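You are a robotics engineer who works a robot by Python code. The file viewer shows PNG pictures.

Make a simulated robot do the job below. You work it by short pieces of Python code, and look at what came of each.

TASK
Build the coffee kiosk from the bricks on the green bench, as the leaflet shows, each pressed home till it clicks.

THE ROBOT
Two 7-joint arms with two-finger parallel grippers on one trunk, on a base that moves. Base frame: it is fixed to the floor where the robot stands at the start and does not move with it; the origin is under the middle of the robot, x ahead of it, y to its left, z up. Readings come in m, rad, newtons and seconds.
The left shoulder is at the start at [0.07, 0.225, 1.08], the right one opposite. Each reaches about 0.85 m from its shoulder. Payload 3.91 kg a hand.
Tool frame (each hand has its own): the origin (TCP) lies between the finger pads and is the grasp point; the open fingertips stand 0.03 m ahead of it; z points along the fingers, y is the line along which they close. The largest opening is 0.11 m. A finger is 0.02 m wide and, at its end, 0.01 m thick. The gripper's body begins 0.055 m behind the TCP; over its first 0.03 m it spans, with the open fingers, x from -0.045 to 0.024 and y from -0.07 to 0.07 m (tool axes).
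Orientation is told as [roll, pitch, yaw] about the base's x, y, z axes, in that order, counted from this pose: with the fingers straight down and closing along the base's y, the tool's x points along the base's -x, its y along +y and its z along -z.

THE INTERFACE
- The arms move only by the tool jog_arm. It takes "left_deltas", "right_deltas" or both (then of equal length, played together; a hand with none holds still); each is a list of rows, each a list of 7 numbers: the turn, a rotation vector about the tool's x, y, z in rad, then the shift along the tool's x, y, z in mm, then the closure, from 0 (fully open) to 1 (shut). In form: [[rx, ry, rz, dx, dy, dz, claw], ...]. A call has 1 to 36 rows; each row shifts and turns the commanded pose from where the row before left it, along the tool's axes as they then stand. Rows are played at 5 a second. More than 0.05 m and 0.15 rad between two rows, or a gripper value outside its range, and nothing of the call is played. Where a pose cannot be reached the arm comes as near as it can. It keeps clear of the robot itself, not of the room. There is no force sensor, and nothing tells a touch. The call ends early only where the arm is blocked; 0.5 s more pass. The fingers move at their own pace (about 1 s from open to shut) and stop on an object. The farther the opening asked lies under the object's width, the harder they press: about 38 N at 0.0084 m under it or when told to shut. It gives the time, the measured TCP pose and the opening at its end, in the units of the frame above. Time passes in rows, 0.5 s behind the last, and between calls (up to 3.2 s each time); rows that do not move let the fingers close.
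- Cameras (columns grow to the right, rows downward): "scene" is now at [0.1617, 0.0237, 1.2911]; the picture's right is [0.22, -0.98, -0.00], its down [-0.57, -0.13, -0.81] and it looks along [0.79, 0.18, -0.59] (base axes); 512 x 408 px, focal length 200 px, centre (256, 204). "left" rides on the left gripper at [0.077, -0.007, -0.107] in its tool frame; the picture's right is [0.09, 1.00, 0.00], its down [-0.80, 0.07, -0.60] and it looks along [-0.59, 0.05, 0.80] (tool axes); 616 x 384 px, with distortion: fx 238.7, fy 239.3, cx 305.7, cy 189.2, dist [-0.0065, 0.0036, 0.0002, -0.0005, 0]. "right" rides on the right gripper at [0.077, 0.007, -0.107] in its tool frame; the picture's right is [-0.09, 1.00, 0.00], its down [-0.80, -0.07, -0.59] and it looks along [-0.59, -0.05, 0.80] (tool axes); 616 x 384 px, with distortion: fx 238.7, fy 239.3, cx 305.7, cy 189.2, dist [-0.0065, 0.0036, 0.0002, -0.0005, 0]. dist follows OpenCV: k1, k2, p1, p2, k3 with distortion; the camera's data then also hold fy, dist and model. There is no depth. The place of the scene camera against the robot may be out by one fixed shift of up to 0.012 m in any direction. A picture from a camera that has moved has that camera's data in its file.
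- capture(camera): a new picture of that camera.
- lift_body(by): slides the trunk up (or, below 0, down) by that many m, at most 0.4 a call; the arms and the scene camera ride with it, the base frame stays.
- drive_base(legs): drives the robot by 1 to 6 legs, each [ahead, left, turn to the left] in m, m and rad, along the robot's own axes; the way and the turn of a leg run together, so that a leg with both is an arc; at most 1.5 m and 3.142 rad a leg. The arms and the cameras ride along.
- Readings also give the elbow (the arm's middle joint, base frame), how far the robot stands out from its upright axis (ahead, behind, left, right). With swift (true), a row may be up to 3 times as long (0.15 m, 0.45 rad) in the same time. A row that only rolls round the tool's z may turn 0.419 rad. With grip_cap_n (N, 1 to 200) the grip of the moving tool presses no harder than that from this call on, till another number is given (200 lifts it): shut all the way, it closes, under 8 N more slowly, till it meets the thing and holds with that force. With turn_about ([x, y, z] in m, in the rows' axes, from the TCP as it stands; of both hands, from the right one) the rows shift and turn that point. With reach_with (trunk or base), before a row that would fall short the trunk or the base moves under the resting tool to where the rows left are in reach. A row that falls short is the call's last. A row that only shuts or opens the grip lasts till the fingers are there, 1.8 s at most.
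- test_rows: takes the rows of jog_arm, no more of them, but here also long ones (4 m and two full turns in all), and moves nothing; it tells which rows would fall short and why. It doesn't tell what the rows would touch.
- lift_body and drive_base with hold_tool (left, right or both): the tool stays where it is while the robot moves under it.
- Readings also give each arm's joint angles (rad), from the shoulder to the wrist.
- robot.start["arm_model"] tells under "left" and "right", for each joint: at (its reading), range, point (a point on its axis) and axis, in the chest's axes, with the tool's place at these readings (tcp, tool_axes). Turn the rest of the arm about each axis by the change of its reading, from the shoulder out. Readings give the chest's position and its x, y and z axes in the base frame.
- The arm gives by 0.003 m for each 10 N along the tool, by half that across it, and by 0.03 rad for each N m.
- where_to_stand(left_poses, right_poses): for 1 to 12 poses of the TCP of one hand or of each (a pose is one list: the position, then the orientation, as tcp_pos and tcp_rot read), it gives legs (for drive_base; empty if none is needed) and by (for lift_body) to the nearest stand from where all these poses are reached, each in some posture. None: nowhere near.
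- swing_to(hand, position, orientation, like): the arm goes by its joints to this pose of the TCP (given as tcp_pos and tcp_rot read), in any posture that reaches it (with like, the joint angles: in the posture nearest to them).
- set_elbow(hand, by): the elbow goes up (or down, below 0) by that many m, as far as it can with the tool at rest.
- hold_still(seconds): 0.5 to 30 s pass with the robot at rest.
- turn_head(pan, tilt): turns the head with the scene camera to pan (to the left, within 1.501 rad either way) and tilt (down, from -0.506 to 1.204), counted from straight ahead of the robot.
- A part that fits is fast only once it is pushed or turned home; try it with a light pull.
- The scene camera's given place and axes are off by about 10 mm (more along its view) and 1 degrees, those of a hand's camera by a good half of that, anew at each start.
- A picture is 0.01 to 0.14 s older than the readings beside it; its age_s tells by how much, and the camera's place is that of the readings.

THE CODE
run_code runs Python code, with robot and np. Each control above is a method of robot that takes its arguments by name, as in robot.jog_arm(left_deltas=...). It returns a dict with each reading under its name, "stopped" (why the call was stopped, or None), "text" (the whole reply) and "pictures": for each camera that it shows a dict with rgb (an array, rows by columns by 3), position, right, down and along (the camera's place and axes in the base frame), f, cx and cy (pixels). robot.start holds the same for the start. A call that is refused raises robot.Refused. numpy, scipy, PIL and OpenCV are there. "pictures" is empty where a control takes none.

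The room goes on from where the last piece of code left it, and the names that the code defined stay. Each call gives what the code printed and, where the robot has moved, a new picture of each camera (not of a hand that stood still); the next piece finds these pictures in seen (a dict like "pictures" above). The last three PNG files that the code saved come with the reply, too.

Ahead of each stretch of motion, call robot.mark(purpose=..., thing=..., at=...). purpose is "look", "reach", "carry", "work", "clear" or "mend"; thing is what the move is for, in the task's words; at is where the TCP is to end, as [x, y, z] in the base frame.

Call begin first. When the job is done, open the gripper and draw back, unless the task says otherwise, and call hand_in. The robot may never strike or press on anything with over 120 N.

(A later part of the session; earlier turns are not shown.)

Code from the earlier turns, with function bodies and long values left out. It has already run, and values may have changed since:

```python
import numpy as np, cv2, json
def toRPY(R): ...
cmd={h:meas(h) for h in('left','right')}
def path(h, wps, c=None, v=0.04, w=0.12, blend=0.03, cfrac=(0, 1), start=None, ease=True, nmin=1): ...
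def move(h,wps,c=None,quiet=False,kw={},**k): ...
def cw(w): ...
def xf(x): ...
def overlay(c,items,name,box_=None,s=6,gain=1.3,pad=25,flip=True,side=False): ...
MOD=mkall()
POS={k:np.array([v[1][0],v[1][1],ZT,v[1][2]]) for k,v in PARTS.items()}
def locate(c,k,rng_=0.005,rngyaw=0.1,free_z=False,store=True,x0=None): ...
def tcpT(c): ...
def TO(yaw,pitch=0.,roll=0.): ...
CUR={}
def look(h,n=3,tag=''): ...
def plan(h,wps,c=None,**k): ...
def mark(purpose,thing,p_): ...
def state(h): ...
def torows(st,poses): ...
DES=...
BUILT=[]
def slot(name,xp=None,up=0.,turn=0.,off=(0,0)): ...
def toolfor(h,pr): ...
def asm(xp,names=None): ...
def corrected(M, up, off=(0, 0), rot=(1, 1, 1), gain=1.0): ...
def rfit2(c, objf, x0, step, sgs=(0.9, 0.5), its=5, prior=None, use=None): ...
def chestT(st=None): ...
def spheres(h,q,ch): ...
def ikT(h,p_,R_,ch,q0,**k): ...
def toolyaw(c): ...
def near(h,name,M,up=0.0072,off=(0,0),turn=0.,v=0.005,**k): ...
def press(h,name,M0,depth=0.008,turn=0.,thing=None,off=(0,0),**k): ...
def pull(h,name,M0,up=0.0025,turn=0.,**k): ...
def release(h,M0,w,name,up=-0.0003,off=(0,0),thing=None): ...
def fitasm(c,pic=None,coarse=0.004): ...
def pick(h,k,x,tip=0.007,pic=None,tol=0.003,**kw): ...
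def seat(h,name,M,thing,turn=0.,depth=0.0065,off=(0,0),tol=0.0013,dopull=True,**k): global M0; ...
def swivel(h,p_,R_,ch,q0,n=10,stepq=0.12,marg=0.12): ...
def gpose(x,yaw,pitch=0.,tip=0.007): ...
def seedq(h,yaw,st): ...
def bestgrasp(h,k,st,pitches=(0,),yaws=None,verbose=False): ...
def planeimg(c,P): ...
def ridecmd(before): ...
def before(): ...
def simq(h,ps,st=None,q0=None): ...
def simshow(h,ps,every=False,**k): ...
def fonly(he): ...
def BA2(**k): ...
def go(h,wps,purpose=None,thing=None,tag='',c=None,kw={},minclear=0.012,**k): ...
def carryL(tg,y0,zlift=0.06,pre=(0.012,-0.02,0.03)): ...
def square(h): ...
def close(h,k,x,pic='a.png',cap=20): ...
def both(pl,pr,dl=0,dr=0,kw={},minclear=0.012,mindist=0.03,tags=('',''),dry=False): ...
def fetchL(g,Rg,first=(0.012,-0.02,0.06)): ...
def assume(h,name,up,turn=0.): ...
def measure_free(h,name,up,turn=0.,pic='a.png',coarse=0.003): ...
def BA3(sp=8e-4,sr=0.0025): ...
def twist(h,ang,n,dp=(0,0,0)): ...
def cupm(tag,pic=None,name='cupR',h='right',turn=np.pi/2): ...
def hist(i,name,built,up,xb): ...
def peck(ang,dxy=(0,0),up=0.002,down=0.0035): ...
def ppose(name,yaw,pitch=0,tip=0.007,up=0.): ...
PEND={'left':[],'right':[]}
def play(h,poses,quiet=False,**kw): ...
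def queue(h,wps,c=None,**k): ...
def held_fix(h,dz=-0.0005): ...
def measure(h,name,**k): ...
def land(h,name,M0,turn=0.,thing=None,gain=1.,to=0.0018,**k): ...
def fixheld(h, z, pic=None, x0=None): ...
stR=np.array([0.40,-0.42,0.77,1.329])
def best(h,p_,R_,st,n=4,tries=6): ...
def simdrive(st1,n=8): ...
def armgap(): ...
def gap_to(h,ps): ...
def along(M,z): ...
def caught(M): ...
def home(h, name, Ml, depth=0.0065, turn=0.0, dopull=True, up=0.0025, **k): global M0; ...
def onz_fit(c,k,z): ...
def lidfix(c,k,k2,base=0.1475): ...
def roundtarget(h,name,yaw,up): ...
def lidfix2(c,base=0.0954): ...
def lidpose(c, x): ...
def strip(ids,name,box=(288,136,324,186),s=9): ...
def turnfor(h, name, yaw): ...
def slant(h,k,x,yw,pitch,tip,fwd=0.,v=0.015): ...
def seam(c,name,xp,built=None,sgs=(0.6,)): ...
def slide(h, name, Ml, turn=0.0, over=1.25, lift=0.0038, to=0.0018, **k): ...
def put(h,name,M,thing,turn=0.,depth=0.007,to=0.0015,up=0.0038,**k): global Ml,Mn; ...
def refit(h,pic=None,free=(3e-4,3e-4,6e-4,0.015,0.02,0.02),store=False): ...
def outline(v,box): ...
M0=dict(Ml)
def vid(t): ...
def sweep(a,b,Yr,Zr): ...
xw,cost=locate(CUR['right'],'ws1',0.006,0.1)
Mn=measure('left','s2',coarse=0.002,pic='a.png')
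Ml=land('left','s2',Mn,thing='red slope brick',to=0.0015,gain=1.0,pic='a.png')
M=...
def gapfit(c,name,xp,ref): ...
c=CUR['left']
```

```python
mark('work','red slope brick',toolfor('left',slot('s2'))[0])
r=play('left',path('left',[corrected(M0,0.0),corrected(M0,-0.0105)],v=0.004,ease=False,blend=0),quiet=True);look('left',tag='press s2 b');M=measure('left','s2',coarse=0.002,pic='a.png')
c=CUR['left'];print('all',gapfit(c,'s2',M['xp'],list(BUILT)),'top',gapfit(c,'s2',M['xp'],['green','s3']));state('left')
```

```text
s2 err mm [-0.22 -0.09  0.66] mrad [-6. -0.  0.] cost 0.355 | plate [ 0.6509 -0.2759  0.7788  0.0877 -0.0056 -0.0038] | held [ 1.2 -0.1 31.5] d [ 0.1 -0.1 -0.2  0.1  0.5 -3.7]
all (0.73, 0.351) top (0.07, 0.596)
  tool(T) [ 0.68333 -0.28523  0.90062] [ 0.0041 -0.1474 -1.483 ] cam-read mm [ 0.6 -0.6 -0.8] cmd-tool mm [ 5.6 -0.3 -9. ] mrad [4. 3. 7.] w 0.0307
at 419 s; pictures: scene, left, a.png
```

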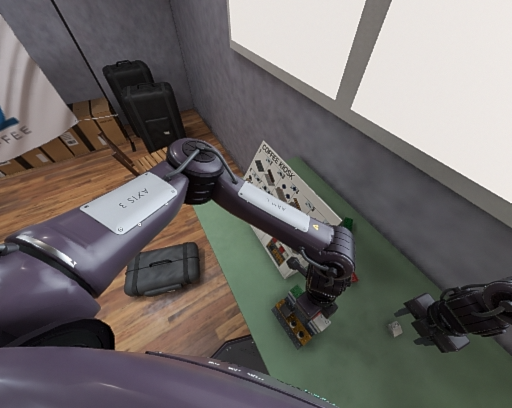

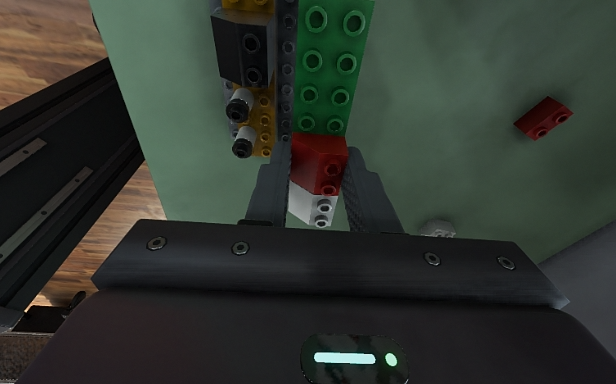

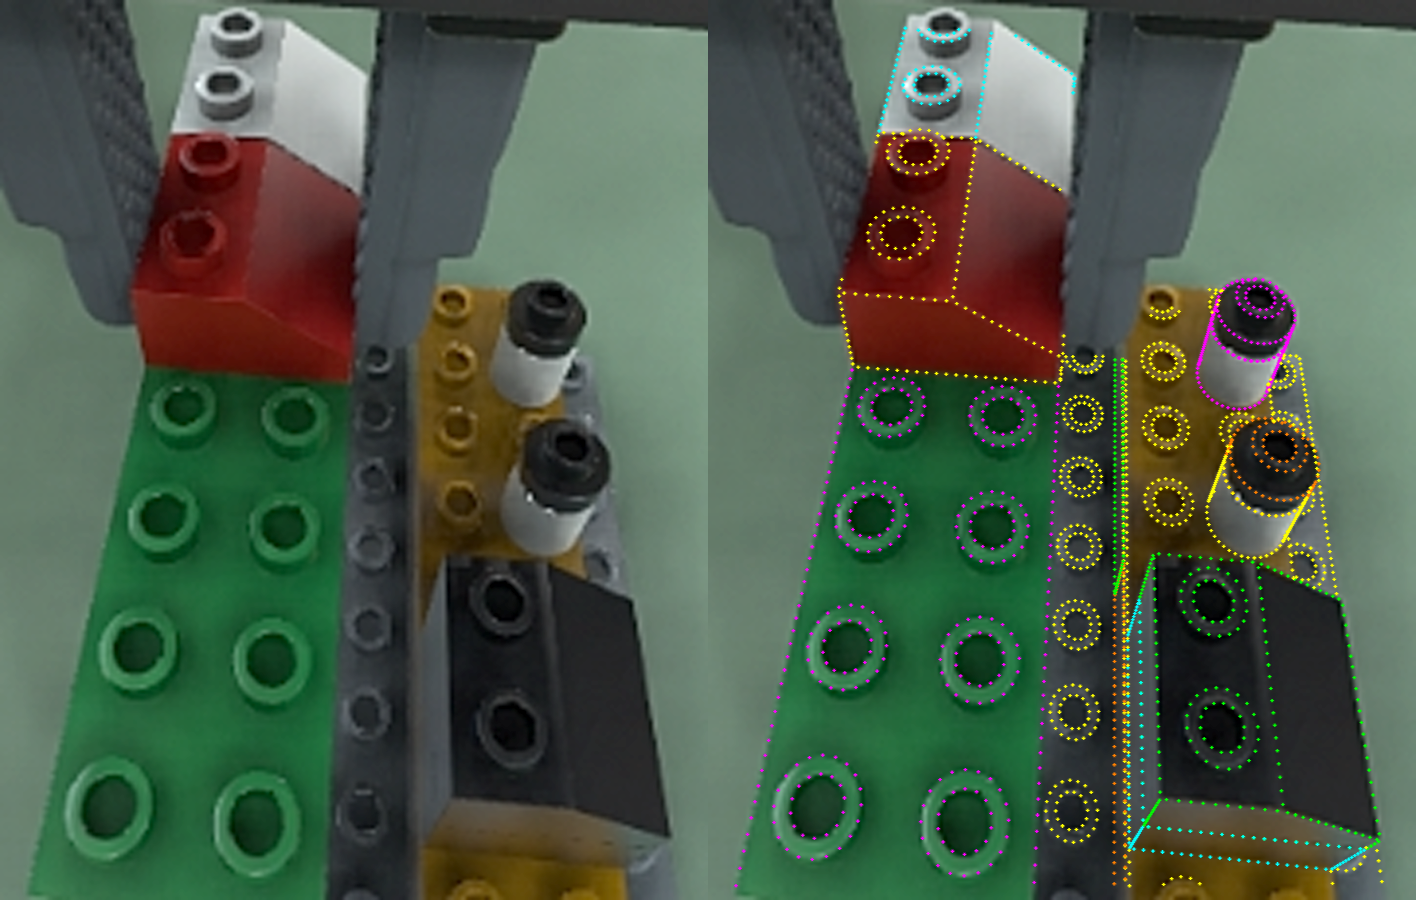

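```python
release('left',M0,0.042,'s2',up=0.0,thing='red slope brick')
ch=chestT()
for pL,yL,piL in [((0.50,-0.15,0.93),-0.6,-0.4),((0.51,-0.12,0.94),-0.8,-0.4),((0.52,-0.10,0.94),-0.85,-0.45)]:
    tp,tR=tcpT(CUR['left'])
    pl=plan('left',[(tp+[0,0,0.045],tR),(np.array(pL),TO(yL,piL))],c=0.,cfrac=(0.35,1),v=0.04,w=0.12,blend=0.02)
    o=simshow('left',pl);A,ra,_=spheres('left',o[-1][0],ch)
    for nm,yy in(('s1',0.09+np.pi/2),('s0',0.09+np.pi/2),('s0',0.09+3*np.pi/2)):
        q=np.array(best('right',*ppose(nm,yy,0,0.0015,up=0.03),stR)[2]);B,rb,_=spheres('right',q,ch)
        print('  ',nm,round(yy,2),round((np.linalg.norm(A[:,None]-B[None],axis=2)-ra[:,None]-rb[None]).min(),3))
    print(robot.test_rows(left_deltas=torows(cmd['left'],pl))['text'])
```

```text
released s2 w 0.0415 t 420.4
sim rows 11 max err 0.0 leaflet (np.float64(0.092), 'body') row 0 wall (np.float64(0.357), 'body') row 0 end q [ 1.25  1.16 -1.97  2.37 -0.7  -0.43  1.11]
   s1 1.66 0.101
   s0 1.66 0.081
   s0 4.8 0.087
every row is in reach
sim rows 9 max err 0.0 leaflet (np.float64(0.093), 'body') row 0 wall (np.float64(0.357), 'body') row 0 end q [ 1.34  1.16 -1.93  2.29 -0.82 -0.22  0.95]
   s1 1.66 0.114
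   s0 1.66 0.088
   s0 4.8 0.077
every row is in reach
sim rows 9 max err 0.0 leaflet (np.float64(0.091), 'body') row 2 wall (np.float64(0.357), 'body') row 0 end q [ 1.35  1.17 -1.91  2.21 -0.8  -0.1   0.84]
   s1 1.66 0.126
   s0 1.66 0.099
   s0 4.8 0.083
every row is in reach
at 420 s; pictures: scene, left
```

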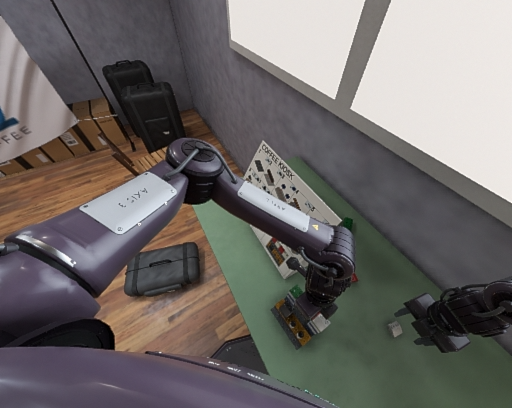

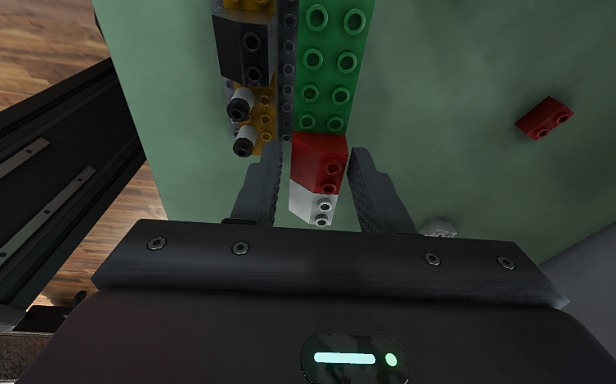

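```python
tp,tR=tcpT(CUR['left'])
queue('left',[(tp+[0,0,0.05],tR),(np.array([0.505,-0.15,0.955]),TO(-0.62,-0.62))],c=0.,cfrac=(0.35,1),v=0.04,w=0.12,blend=0.02)
o=simq('left',PEND['left']);A,ra,_=spheres('left',o[-1][0],ch);dm=[]
for nm,yy in(('s1',0.09+np.pi/2),('s0',0.09+np.pi/2),('s0',0.09+3*np.pi/2)):
    q=np.array(best('right',*ppose(nm,yy,0,0.0015,up=0.03),stR)[2]);B,rb,_=spheres('right',q,ch);dm.append((np.linalg.norm(A[:,None]-B[None],axis=2)-ra[:,None]-rb[None]).min())
print(np.round(dm,3));assert min(dm)>0.05
xw=np.array(xw);yw1=xw[3]+np.pi/2
mark('reach','white slope brick',gpose(xw,yw1,0,0.002)[0])
x1,d,r=slant('right','ws1',xw,yw1,0.,0.0022,v=0.012)
overlay(CUR['right'],[(MOD['slope'],xf(x1))],'a.png',side=True);state('left')
```

```text
sim rows 11 max err 0.0 leaflet (np.float64(0.093), 'body') row 0 wall (np.float64(0.357), 'body') row 0 end q [ 1.19  1.35 -1.94  2.4  -0.51 -0.23  0.87]
[0.112 0.092 0.091]
sim rows 8 max err 0.0002 leaflet (np.float64(0.213), 'body') row 0 wall (np.float64(0.128), 'cam') row 3 end q [ 1.35  1.16 -2.23  1.72 -0.72 -0.2  -0.17]
  tool(T) [ 0.89645 -0.44967  0.81219] [-0.0007  0.004   3.0063] cam-read mm [-0.4 -1.5 -1. ] cmd-tool mm [ 7.8  4.4 -3.9] mrad [13. -1.  7.] w 0.0583
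ws1 part from fingertips fwd,left,up mm [ 0.7 -0.6 -2.7] 0.257 (np.float64(0.223), 'body', np.float64(0.137), 'cam')
  tool(T) [ 0.50612 -0.14864  0.95376] [-0.0038 -0.6219 -0.6148] cam-read mm [-0.8 -0.2 -0.8] cmd-tool mm [ 4.7 -1.5  2.4] mrad [ 4. -2.  4.] w 0.1099
at 424 s; pictures: scene, right, left, a.png
```

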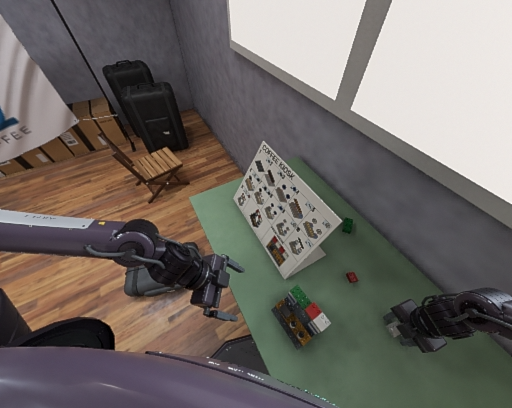

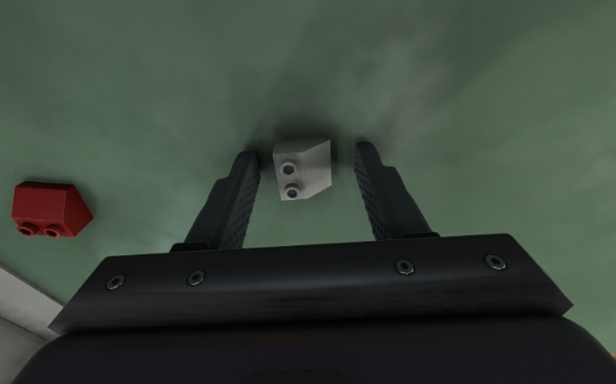

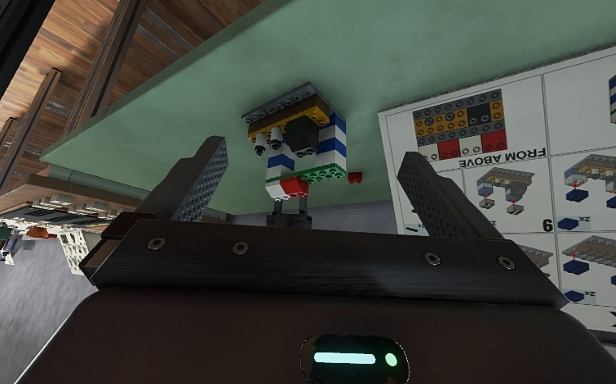

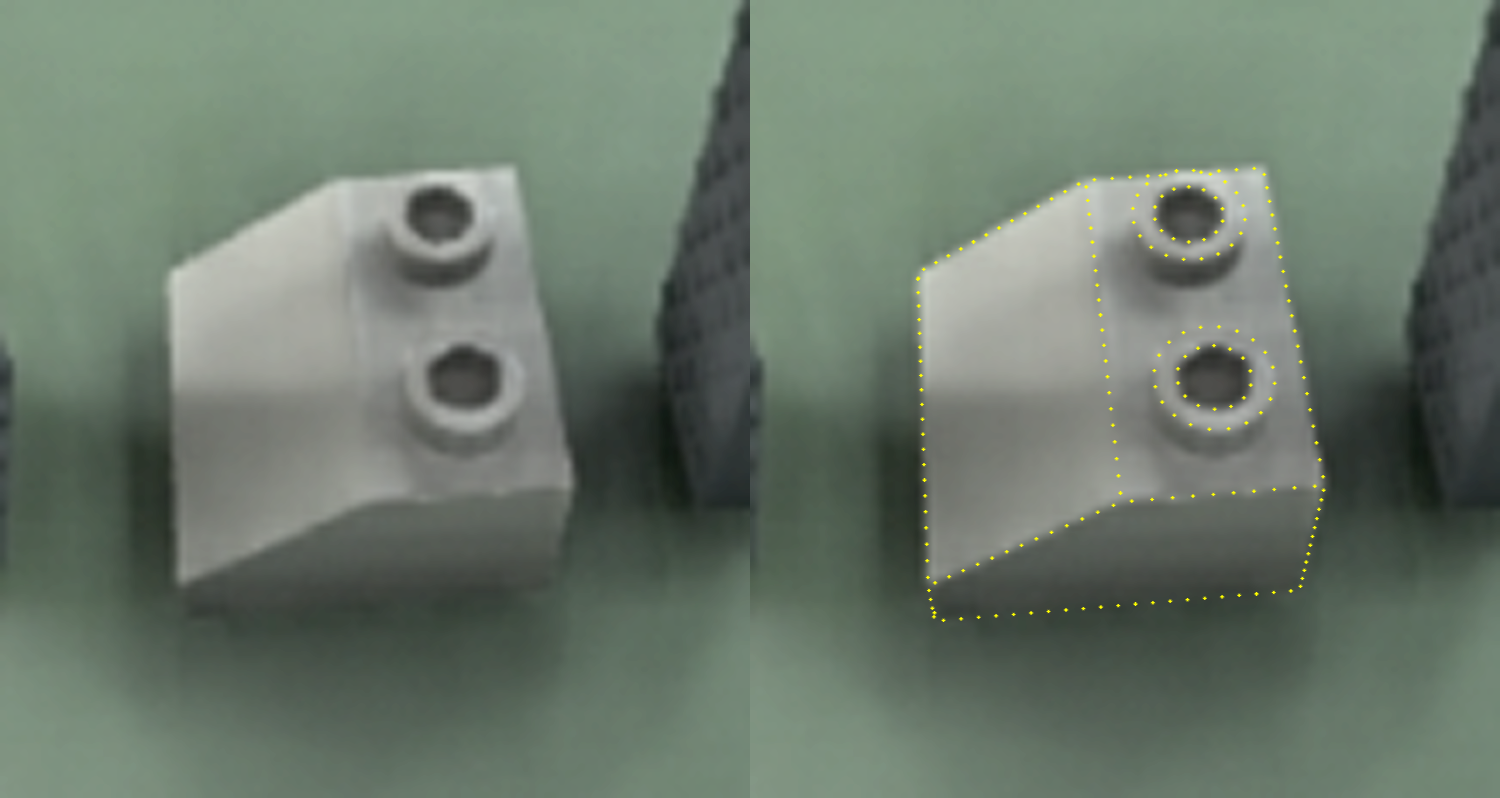

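```python
x1=close('right','ws1',x1,pic='a.png')
hv=toolfor('right',slot('s1',up=0.03,off=(0,0.002)));print(hv[0],toRPY(hv[1]))
tp,tR=tcpT(CUR['right'])
wp=[(tp+[0,0,0.05],tR),(np.array([0.80,-0.37,0.955]),TO(2.35,0)),(hv[0]+[0.02,-0.012,0.018],TO(1.75,0)),hv]
ps=plan('right',wp,v=0.04,w=0.13,blend=0.03);o=simshow('right',ps);gap_to('right',ps);print(robot.test_rows(right_deltas=torows(cmd['right'],ps))['text'])
```

```text
ws1 closed: w 0.0312 t 426.1 in tool mm [-0.7  0.  32.4] rot [ 0.001 -0.008  1.567] cost 0.391
[ 0.68127 -0.25568  0.93081] [0.      0.00434 1.65853]
sim rows 14 max err 0.0001 leaflet (np.float64(0.058), 'body') row 12 wall (np.float64(0.128), 'cam') row 0 end q [ 1.47  0.48 -1.97  2.03 -1.19 -0.28  2.18]
arm to arm 0.119
every row is in reach
at 426 s; pictures: scene, right, a.png
```

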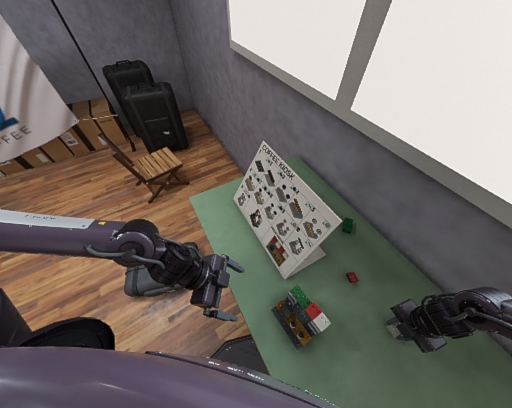

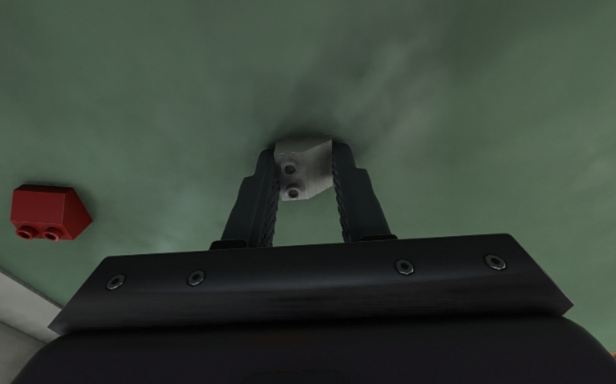

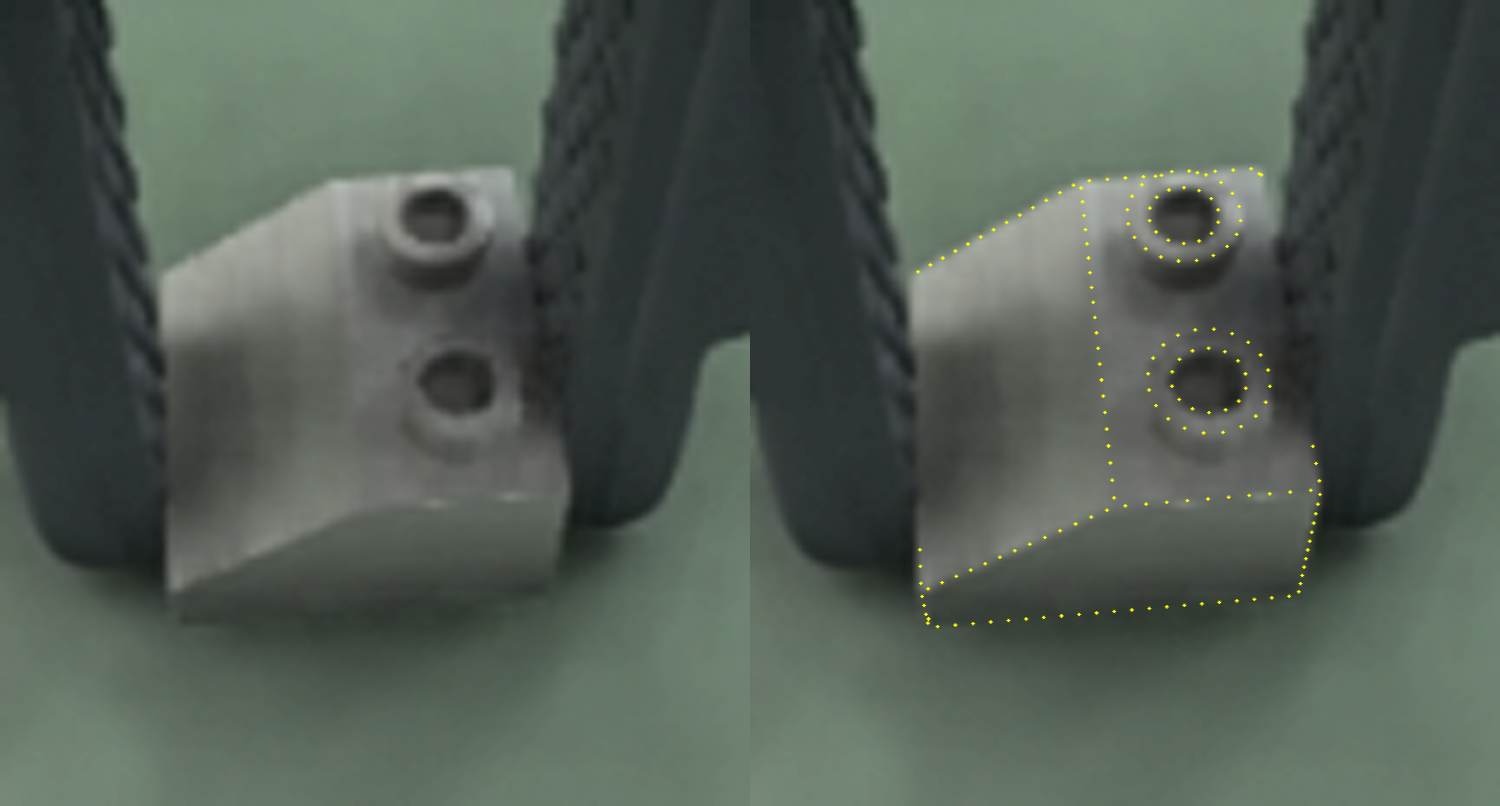

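```python
hv=toolfor('right',slot('s1',up=0.033,off=(0,0.003)))
wp=[(tp+[0,0,0.05],tR),(np.array([0.80,-0.37,0.955]),TO(2.35,0)),(hv[0]+[0.02,-0.012,0.016],TO(1.75,0)),hv]
go('right',wp,'carry','white slope brick',tag='hover s1',kw=dict(grip_cap_n=200),v=0.04,w=0.13,blend=0.03)
refit('right');M=measure('right','s1',coarse=0.007,pic='a.png')
```

```text
sim rows 14 max err 0.0001 leaflet (np.float64(0.058), 'body') row 13 wall (np.float64(0.128), 'cam') row 0 end q [ 1.48  0.48 -1.97  2.03 -1.2  -0.27  2.19]
hover s1 rows 14 t 429.5 q [ 1.43  0.48 -1.91  2.04 -1.25 -0.3   2.21] clear 0.066 body 0.207 upper
  tool(T) [ 0.68057 -0.24965  0.92969] [-0.0007 -0.0049  1.66  ] cam-read mm [-2.1 -0.8 -0. ] cmd-tool mm [ 8.2 -0.5  0.3] mrad [10. -2.  6.] w 0.0307
held moved mm [ 0.04 -0.09 -0.25] mrad z,x,y [  4.  10. -11.] 0.347
s1 err mm [ 1.42  7.74 28.73] mrad [16.  4.  1.] cost 0.323 | plate [ 0.6499 -0.2756  0.7792  0.0872 -0.0004 -0.0055] | held [-0.5  0.1 32. ] d [ 0.2  0.1 -0.4  1.   1.1 -5.9]
at 429 s; pictures: scene, right, a.png
```

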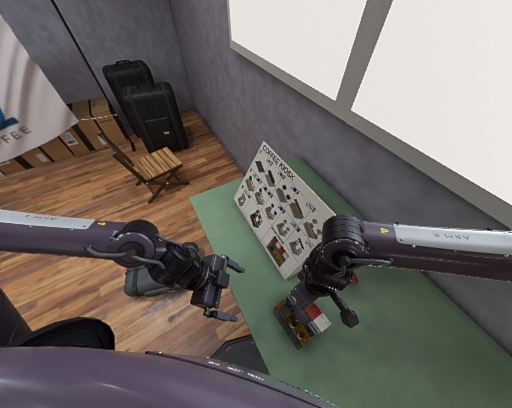

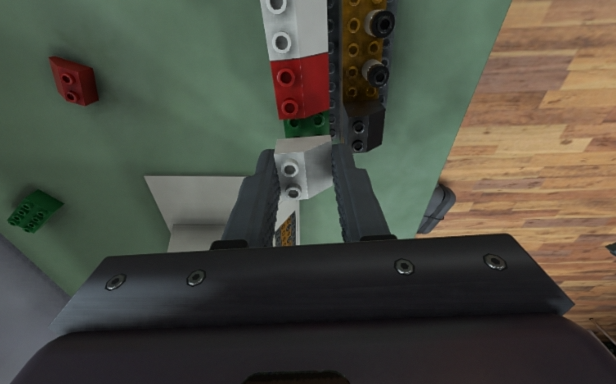

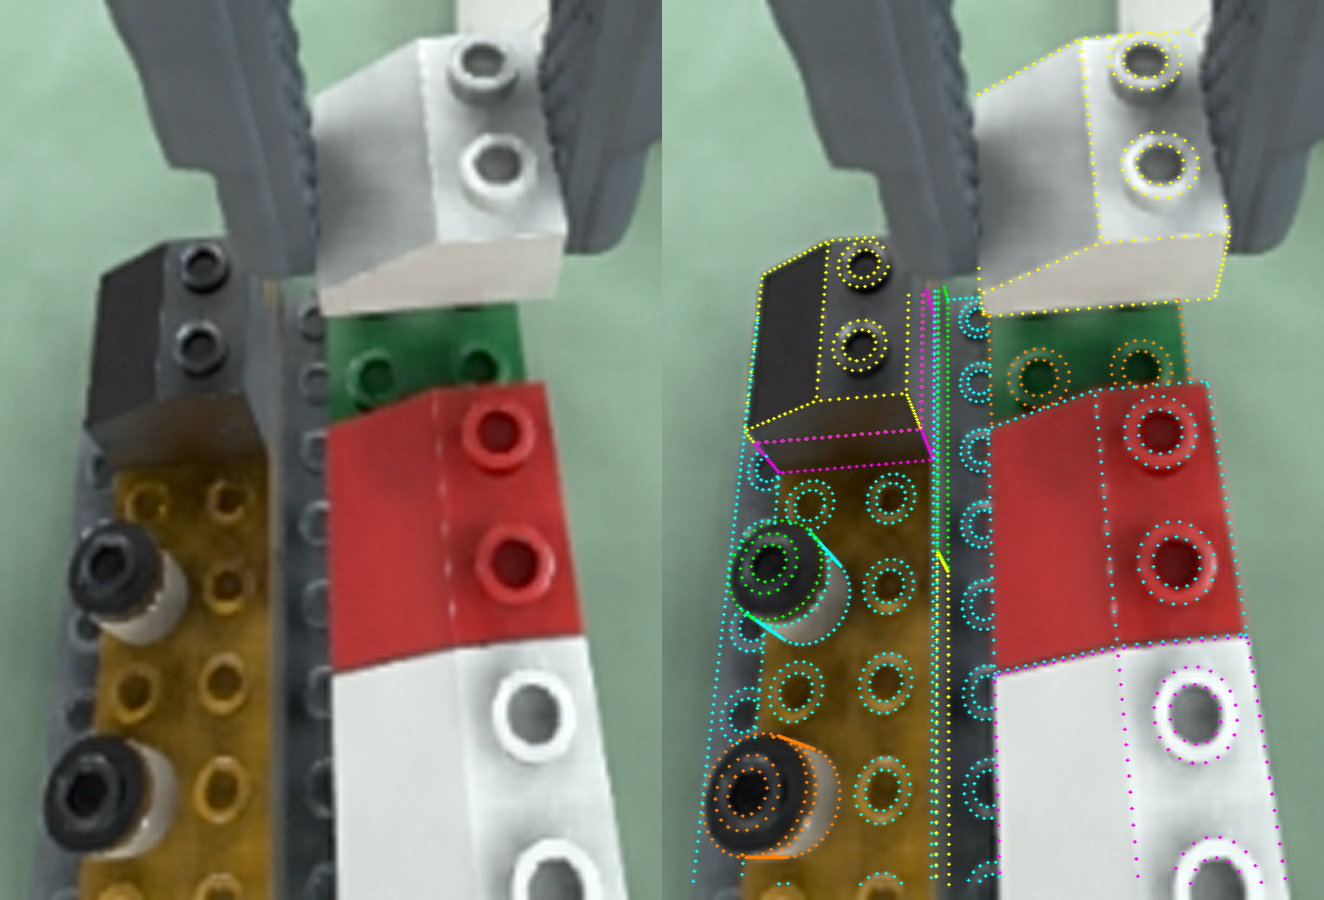

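```python
c=CUR['right'];print('s2 gap',gapfit(c,'s2',M['xp'],[n for n in BUILT if n!='s2']),'s3 gap',gapfit(c,'s3',M['xp'],[n for n in BUILT if n!='s3']))
a1=corrected(M,0.019,off=(0,0.003),rot=(0.5,0.5,1));a2=corrected(M,0.0075,off=(0,0.0016),rot=(0.5,0.5,1))
r=move('right',[a1,a2],v=0.007,blend=0.003,quiet=True);look('right',tag='near s1');Mn=measure('right','s1',coarse=0.002,pic='a.png');print(Mn['e'])
```

```text
s2 gap (-0.77, 0.416) s3 gap (0.88, 0.41)
s1 err mm [1.73 1.76 6.87] mrad [ 9. -5.  1.] cost 0.316 | plate [ 0.6496 -0.2749  0.7801  0.0849 -0.0002 -0.0054] | held [-0.3  0.1 31.8] d [ 0.1  0.  -0.2  1.1  0.6 -1. ]
[0.00173 0.00151 0.00732]
at 432 s; pictures: scene, right, a.png
```

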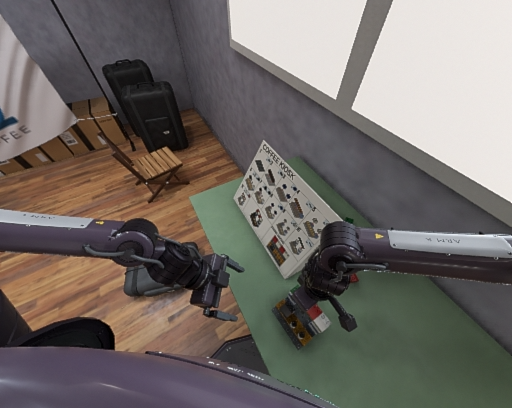

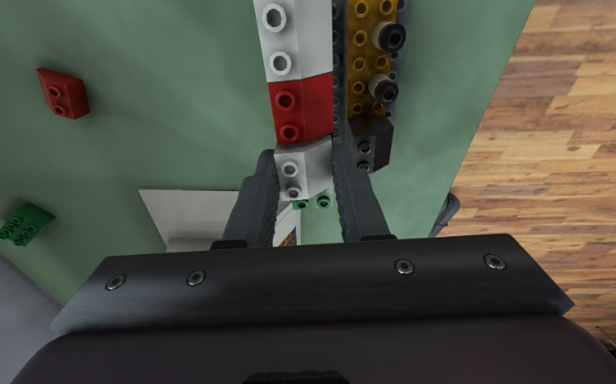

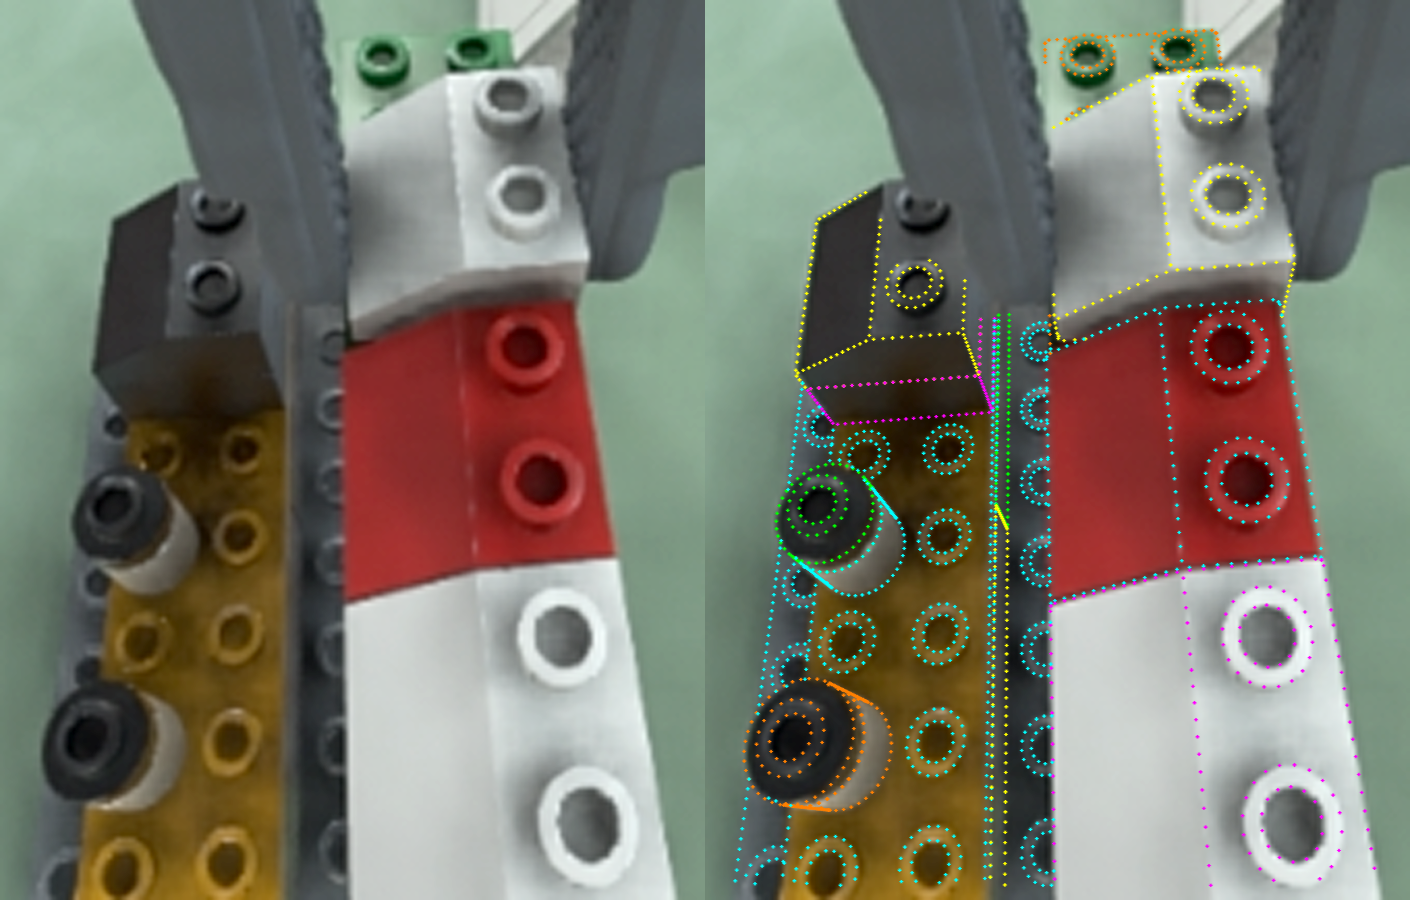

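```python
Ml=land('right','s1',Mn,thing='white slope brick',to=0.0015,gain=1.0,pic='a.png')
print(Ml['e'],caught(Ml))
```

```text
s1 err mm [-0.11 -0.02  4.11] mrad [-1. -0.  5.] cost 0.318 | plate [ 0.65   -0.2747  0.7798  0.0858  0.0011 -0.005 ] | held [-0.1  0.1 31.4] d [ 0.3 -0.  -0.3 -2.2  1.   1.7]
  as if on the lead-in: off [-0.05  0.55] shift -1.47
[-0.00011 -0.00026  0.00457] False
at 433 s; pictures: scene, right, a.png
```

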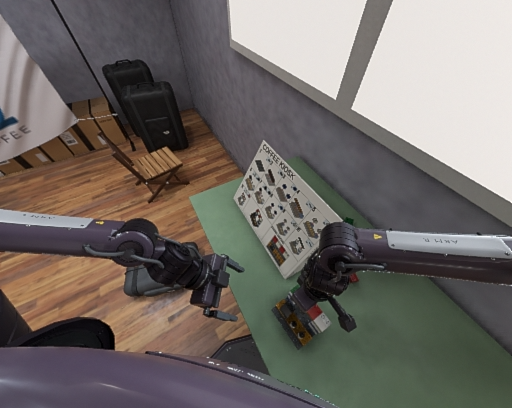

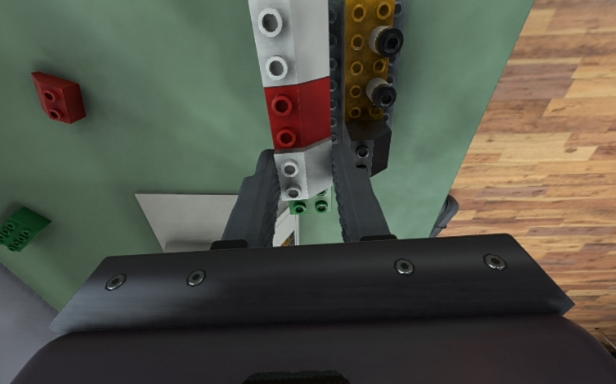

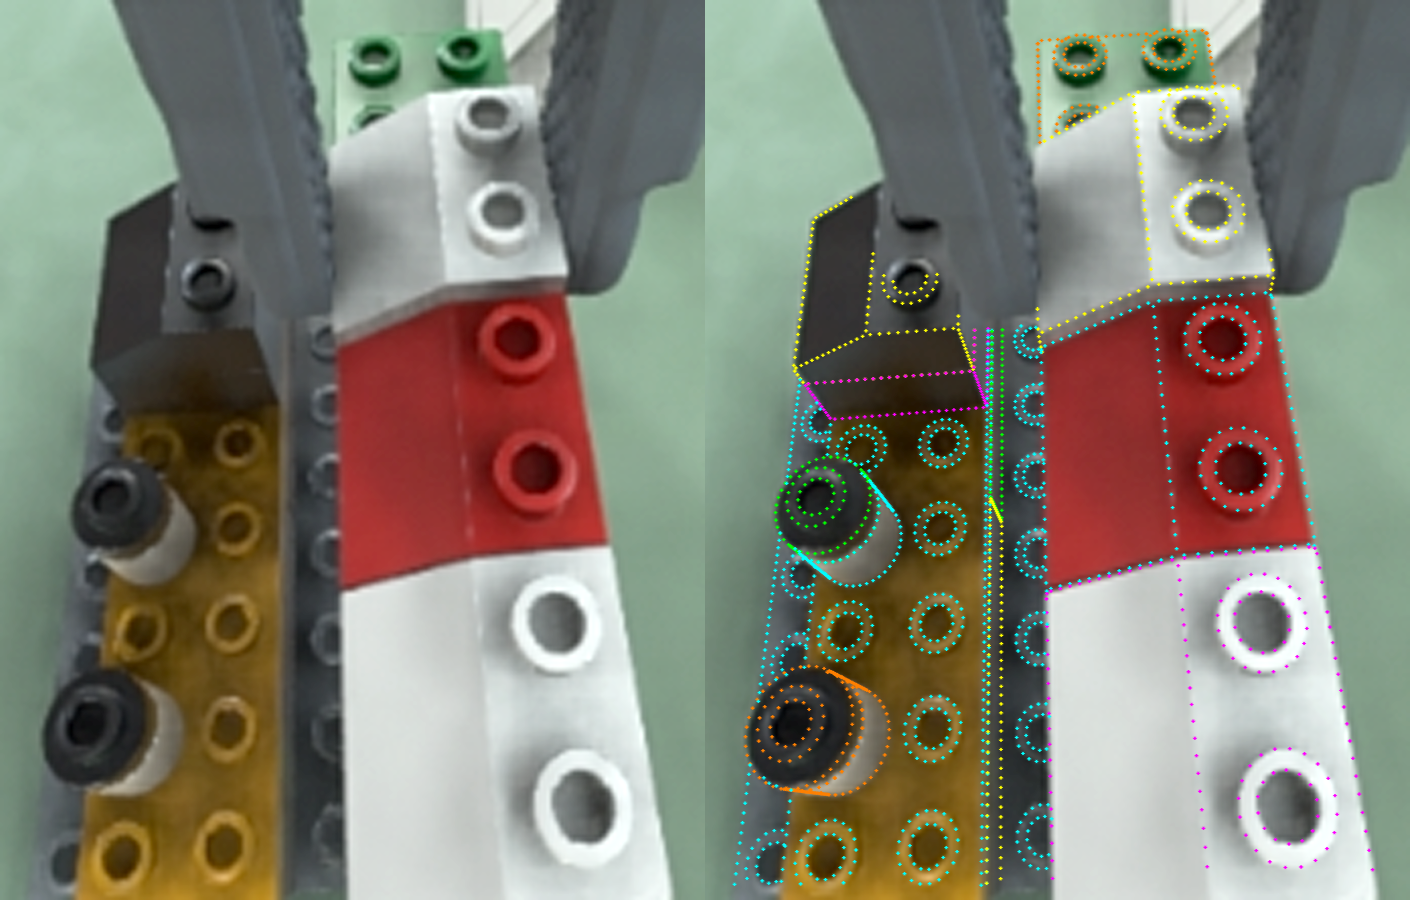

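```python
state('right')
Ml2=dict(Ml);Ml2['to']=0.0015+0.001
try:
    M=home('right','s1',Ml2,depth=0.008,up=0.0035)
except RuntimeError as e: print('ERR',e)
state('right')
```

```text
tool(T) [ 0.67991 -0.25586  0.90511] [-0.0028  0.0103  1.6616] cam-read mm [-0.3  1.3  0.1] cmd-tool mm [ 6.5 -1.6 -2.6] mrad [14.  1.  3.] w 0.0307
s1 err mm [-0.09  0.11  0.27] mrad [-0. -0.  2.] cost 0.316 | plate [ 0.6505 -0.2766  0.779   0.0865 -0.0004 -0.0056] | held [-0.2  0.1 31.5] d [-0.1 -0.   0.1  2.4  0.5  0.2]
  dropped mm 3.85 off [-0.06  0.26]
s1 err mm [-0.07  0.06  0.24] mrad [-1.  1.  1.] cost 0.32 | plate [ 0.6503 -0.2761  0.783   0.085  -0.0012 -0.011 ] | held [-0.1  0.1 31.5] d [ 0.  -0.  -0.   0.6  0.3 -0.1]
  hand rose mm 2.2 4.1
  tool(T) [ 0.67969 -0.25704  0.90469] [-0.0058  0.0122  1.6597] cam-read mm [-1.8 -0.4 -0.5] cmd-tool mm [ 6.7 -0.4  0.3] mrad [16.  4.  4.] w 0.0307
at 435 s; pictures: scene, a.png, b.png
```

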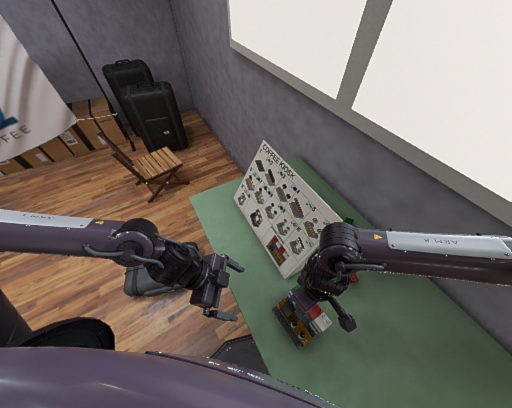

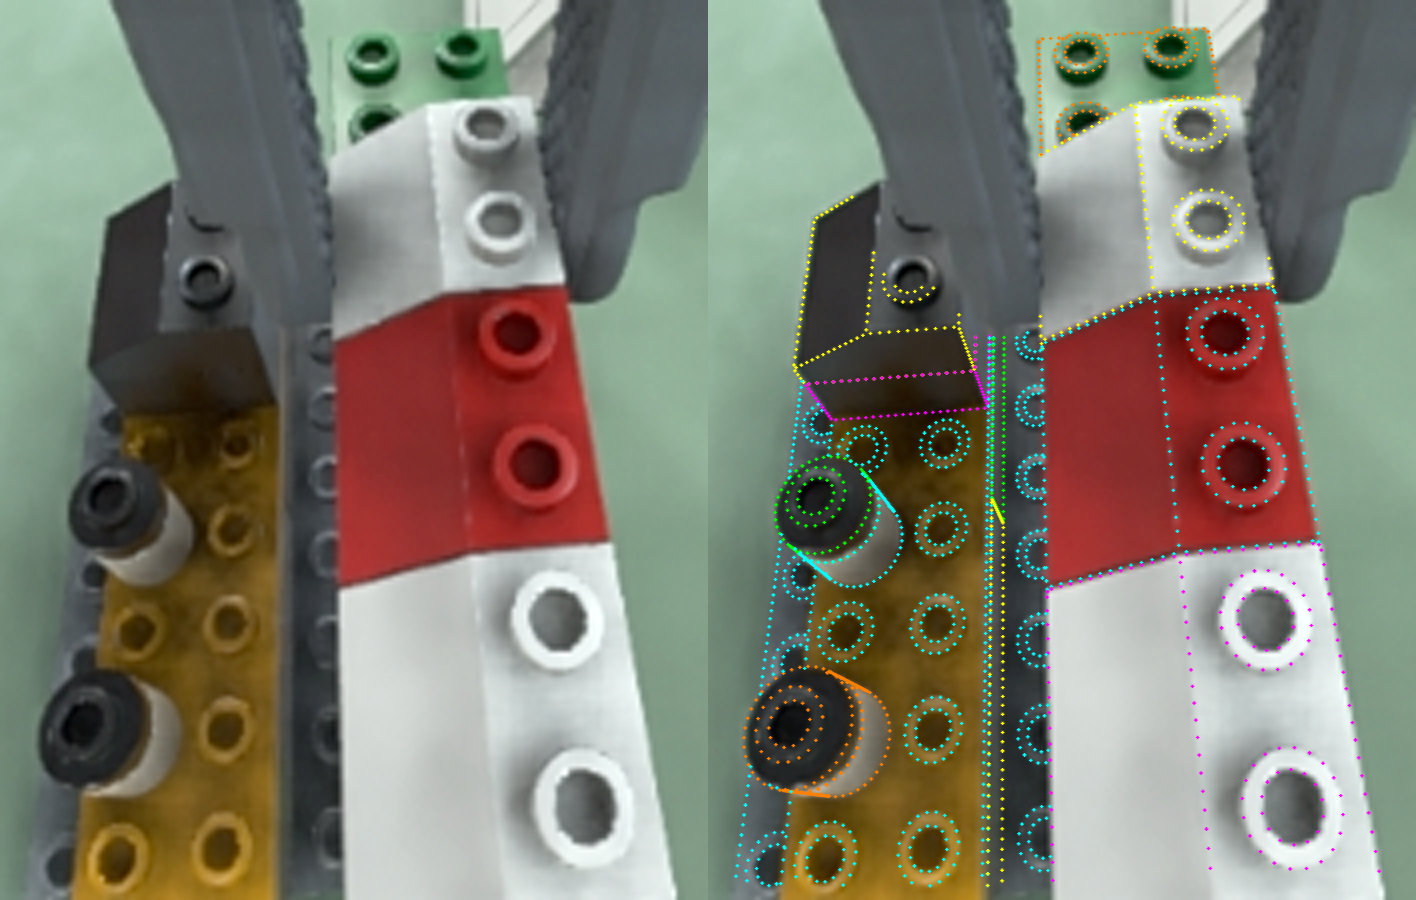

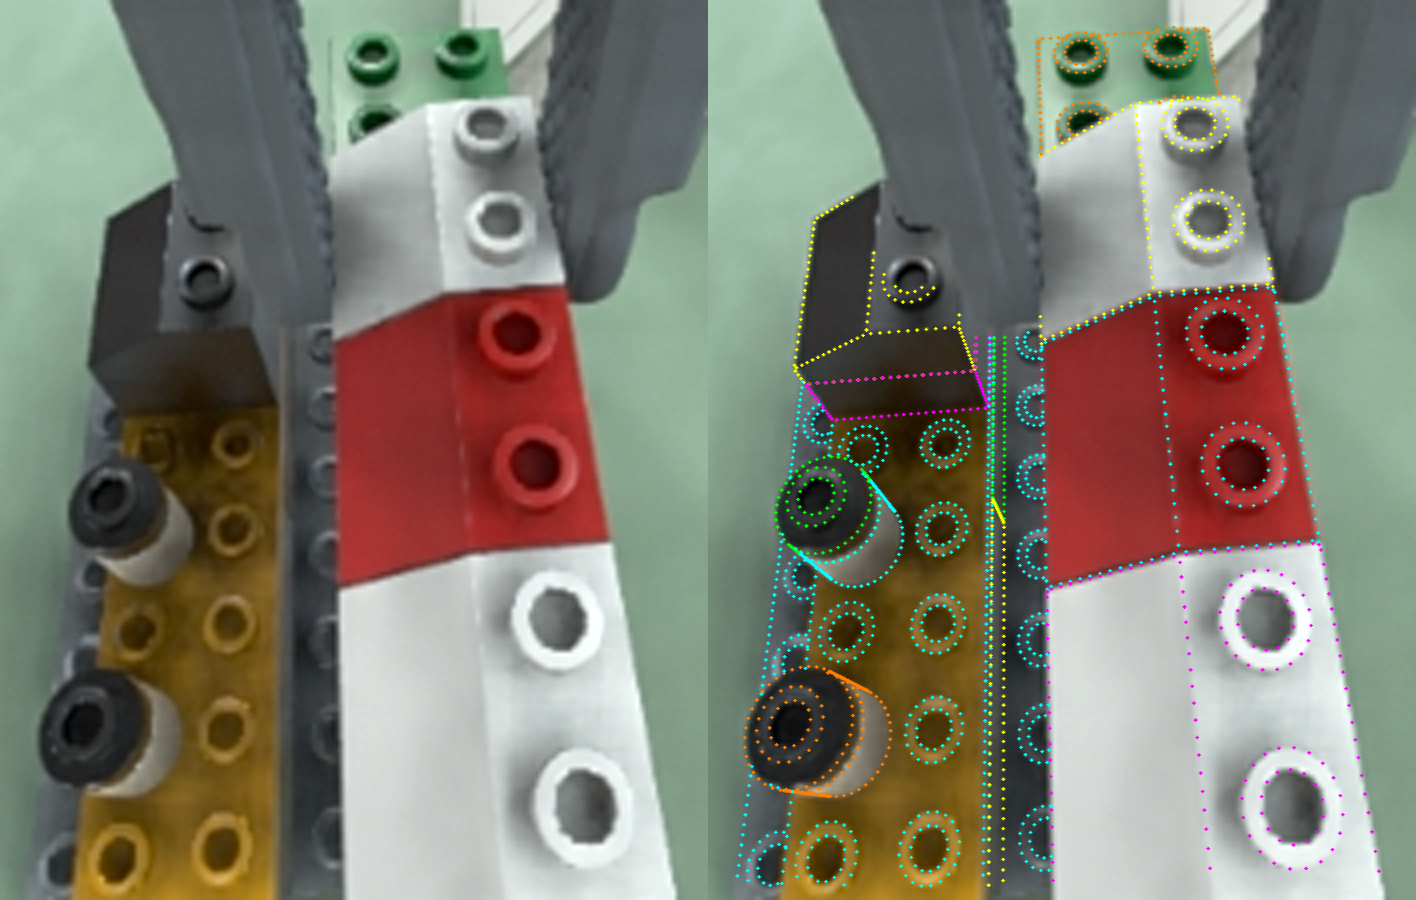

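```python
xr,cost=locate(CUR['right'],'rs1',0.004,0.06,store=False);print('rs1',xr,cost)
release('right',M0,0.043,'s1',up=0.0,thing='white slope brick')
x=POS['rs1'];yw0=x[3]-np.pi/2;g,Rg=gpose(x,yw0,0.,0.0022);tp,tR=tcpT(CUR['right'])
wp=[(tp+[0,0,0.05],tR),(np.array([0.80,-0.275,0.95]),TO(1.42,0)),(g+[0,0,0.065],Rg)]
go('right',wp,'reach','red slope brick',tag='pre rs1',c=cw(0.058),cfrac=(0.3,1),v=0.04,w=0.12,blend=0.025)
xr,cost=locate(CUR['right'],'rs1',0.006,0.1);print(xr,cost);overlay(CUR['right'],[(MOD['slope'],xf(xr))],'b.png',side=True)
```

```text
rs1 [ 0.90198 -0.27124  0.77924  2.82695] 0.193
released s1 w 0.0428 t 436.4
sim rows 9 max err 0.0001 leaflet (np.float64(0.05), 'body') row 6 wall (np.float64(0.151), 'wrist') row 8 end q [ 1.47  0.75 -2.07  1.55 -0.99 -0.05  1.86]
pre rs1 rows 9 t 439.1 q [ 1.46  0.76 -2.04  1.58 -1.02 -0.09  1.88] clear 0.056 body 0.156 wrist
  tool(T) [ 0.90475 -0.27255  0.87418] [-0.0008 -0.0035  1.2623] cam-read mm [-0.2  1.5 -1.3] cmd-tool mm [3.6 1.7 0.7] mrad [14.  5.  6.] w 0.0576
[ 0.90247 -0.27069  0.77924  2.83043] 0.213
at 439 s; pictures: scene, right, b.png
```

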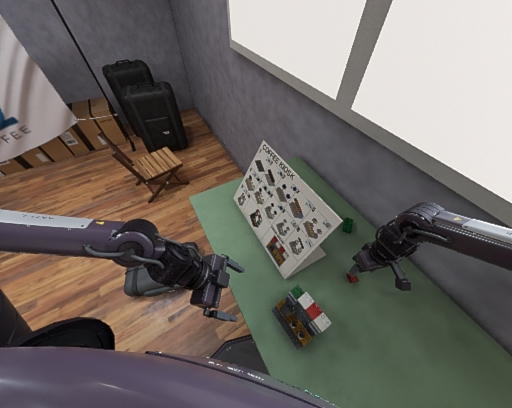

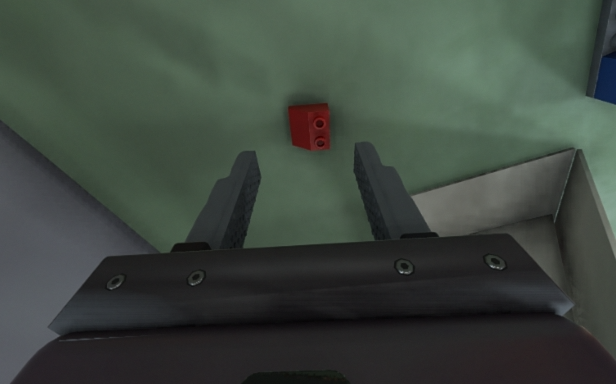

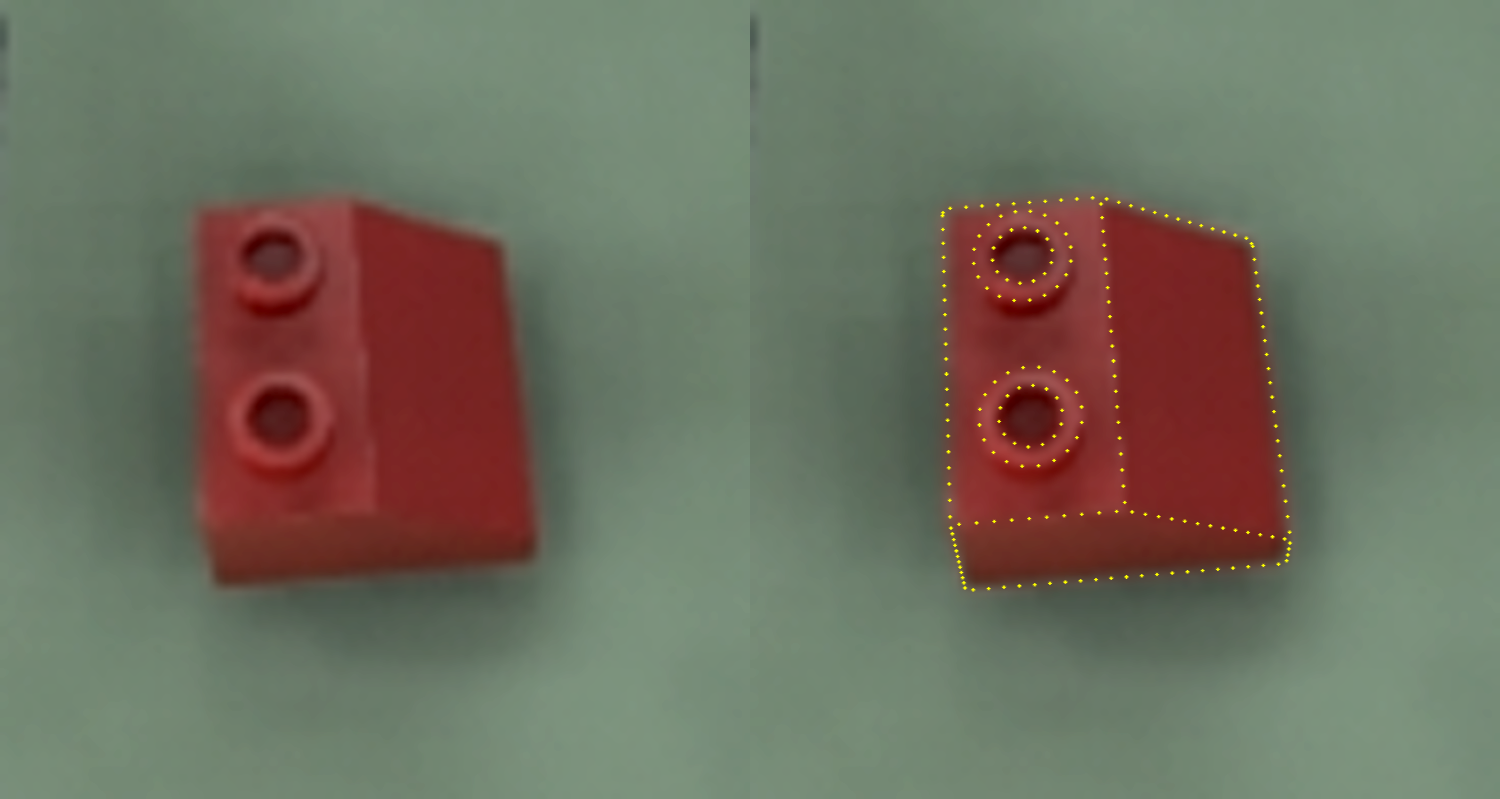

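```python
xr=np.array(xr);yw0=xr[3]-np.pi/2
x1,d,r=slant('right','rs1',xr,yw0,0.,0.0022,v=0.012)
overlay(CUR['right'],[(MOD['slope'],xf(x1))],'a.png',side=True)
```

```text
sim rows 7 max err 0.0002 leaflet (np.float64(0.058), 'body') row 0 wall (np.float64(0.15), 'wrist') row 0 end q [ 1.32  0.66 -2.07  1.38 -0.88 -0.07  1.81]
  tool(T) [ 0.90167 -0.27058  0.81348] [ 0.0004 -0.0048  1.2628] cam-read mm [-0.3  0.1 -0.8] cmd-tool mm [ 4.4  1.6 -1.3] mrad [9. 6. 3.] w 0.0576
rs1 part from fingertips fwd,left,up mm [-0.1 -0.7 -4.7] 0.254 (np.float64(0.072), 'wrist', np.float64(0.158), 'wrist')
at 441 s; pictures: scene, right, a.png
```

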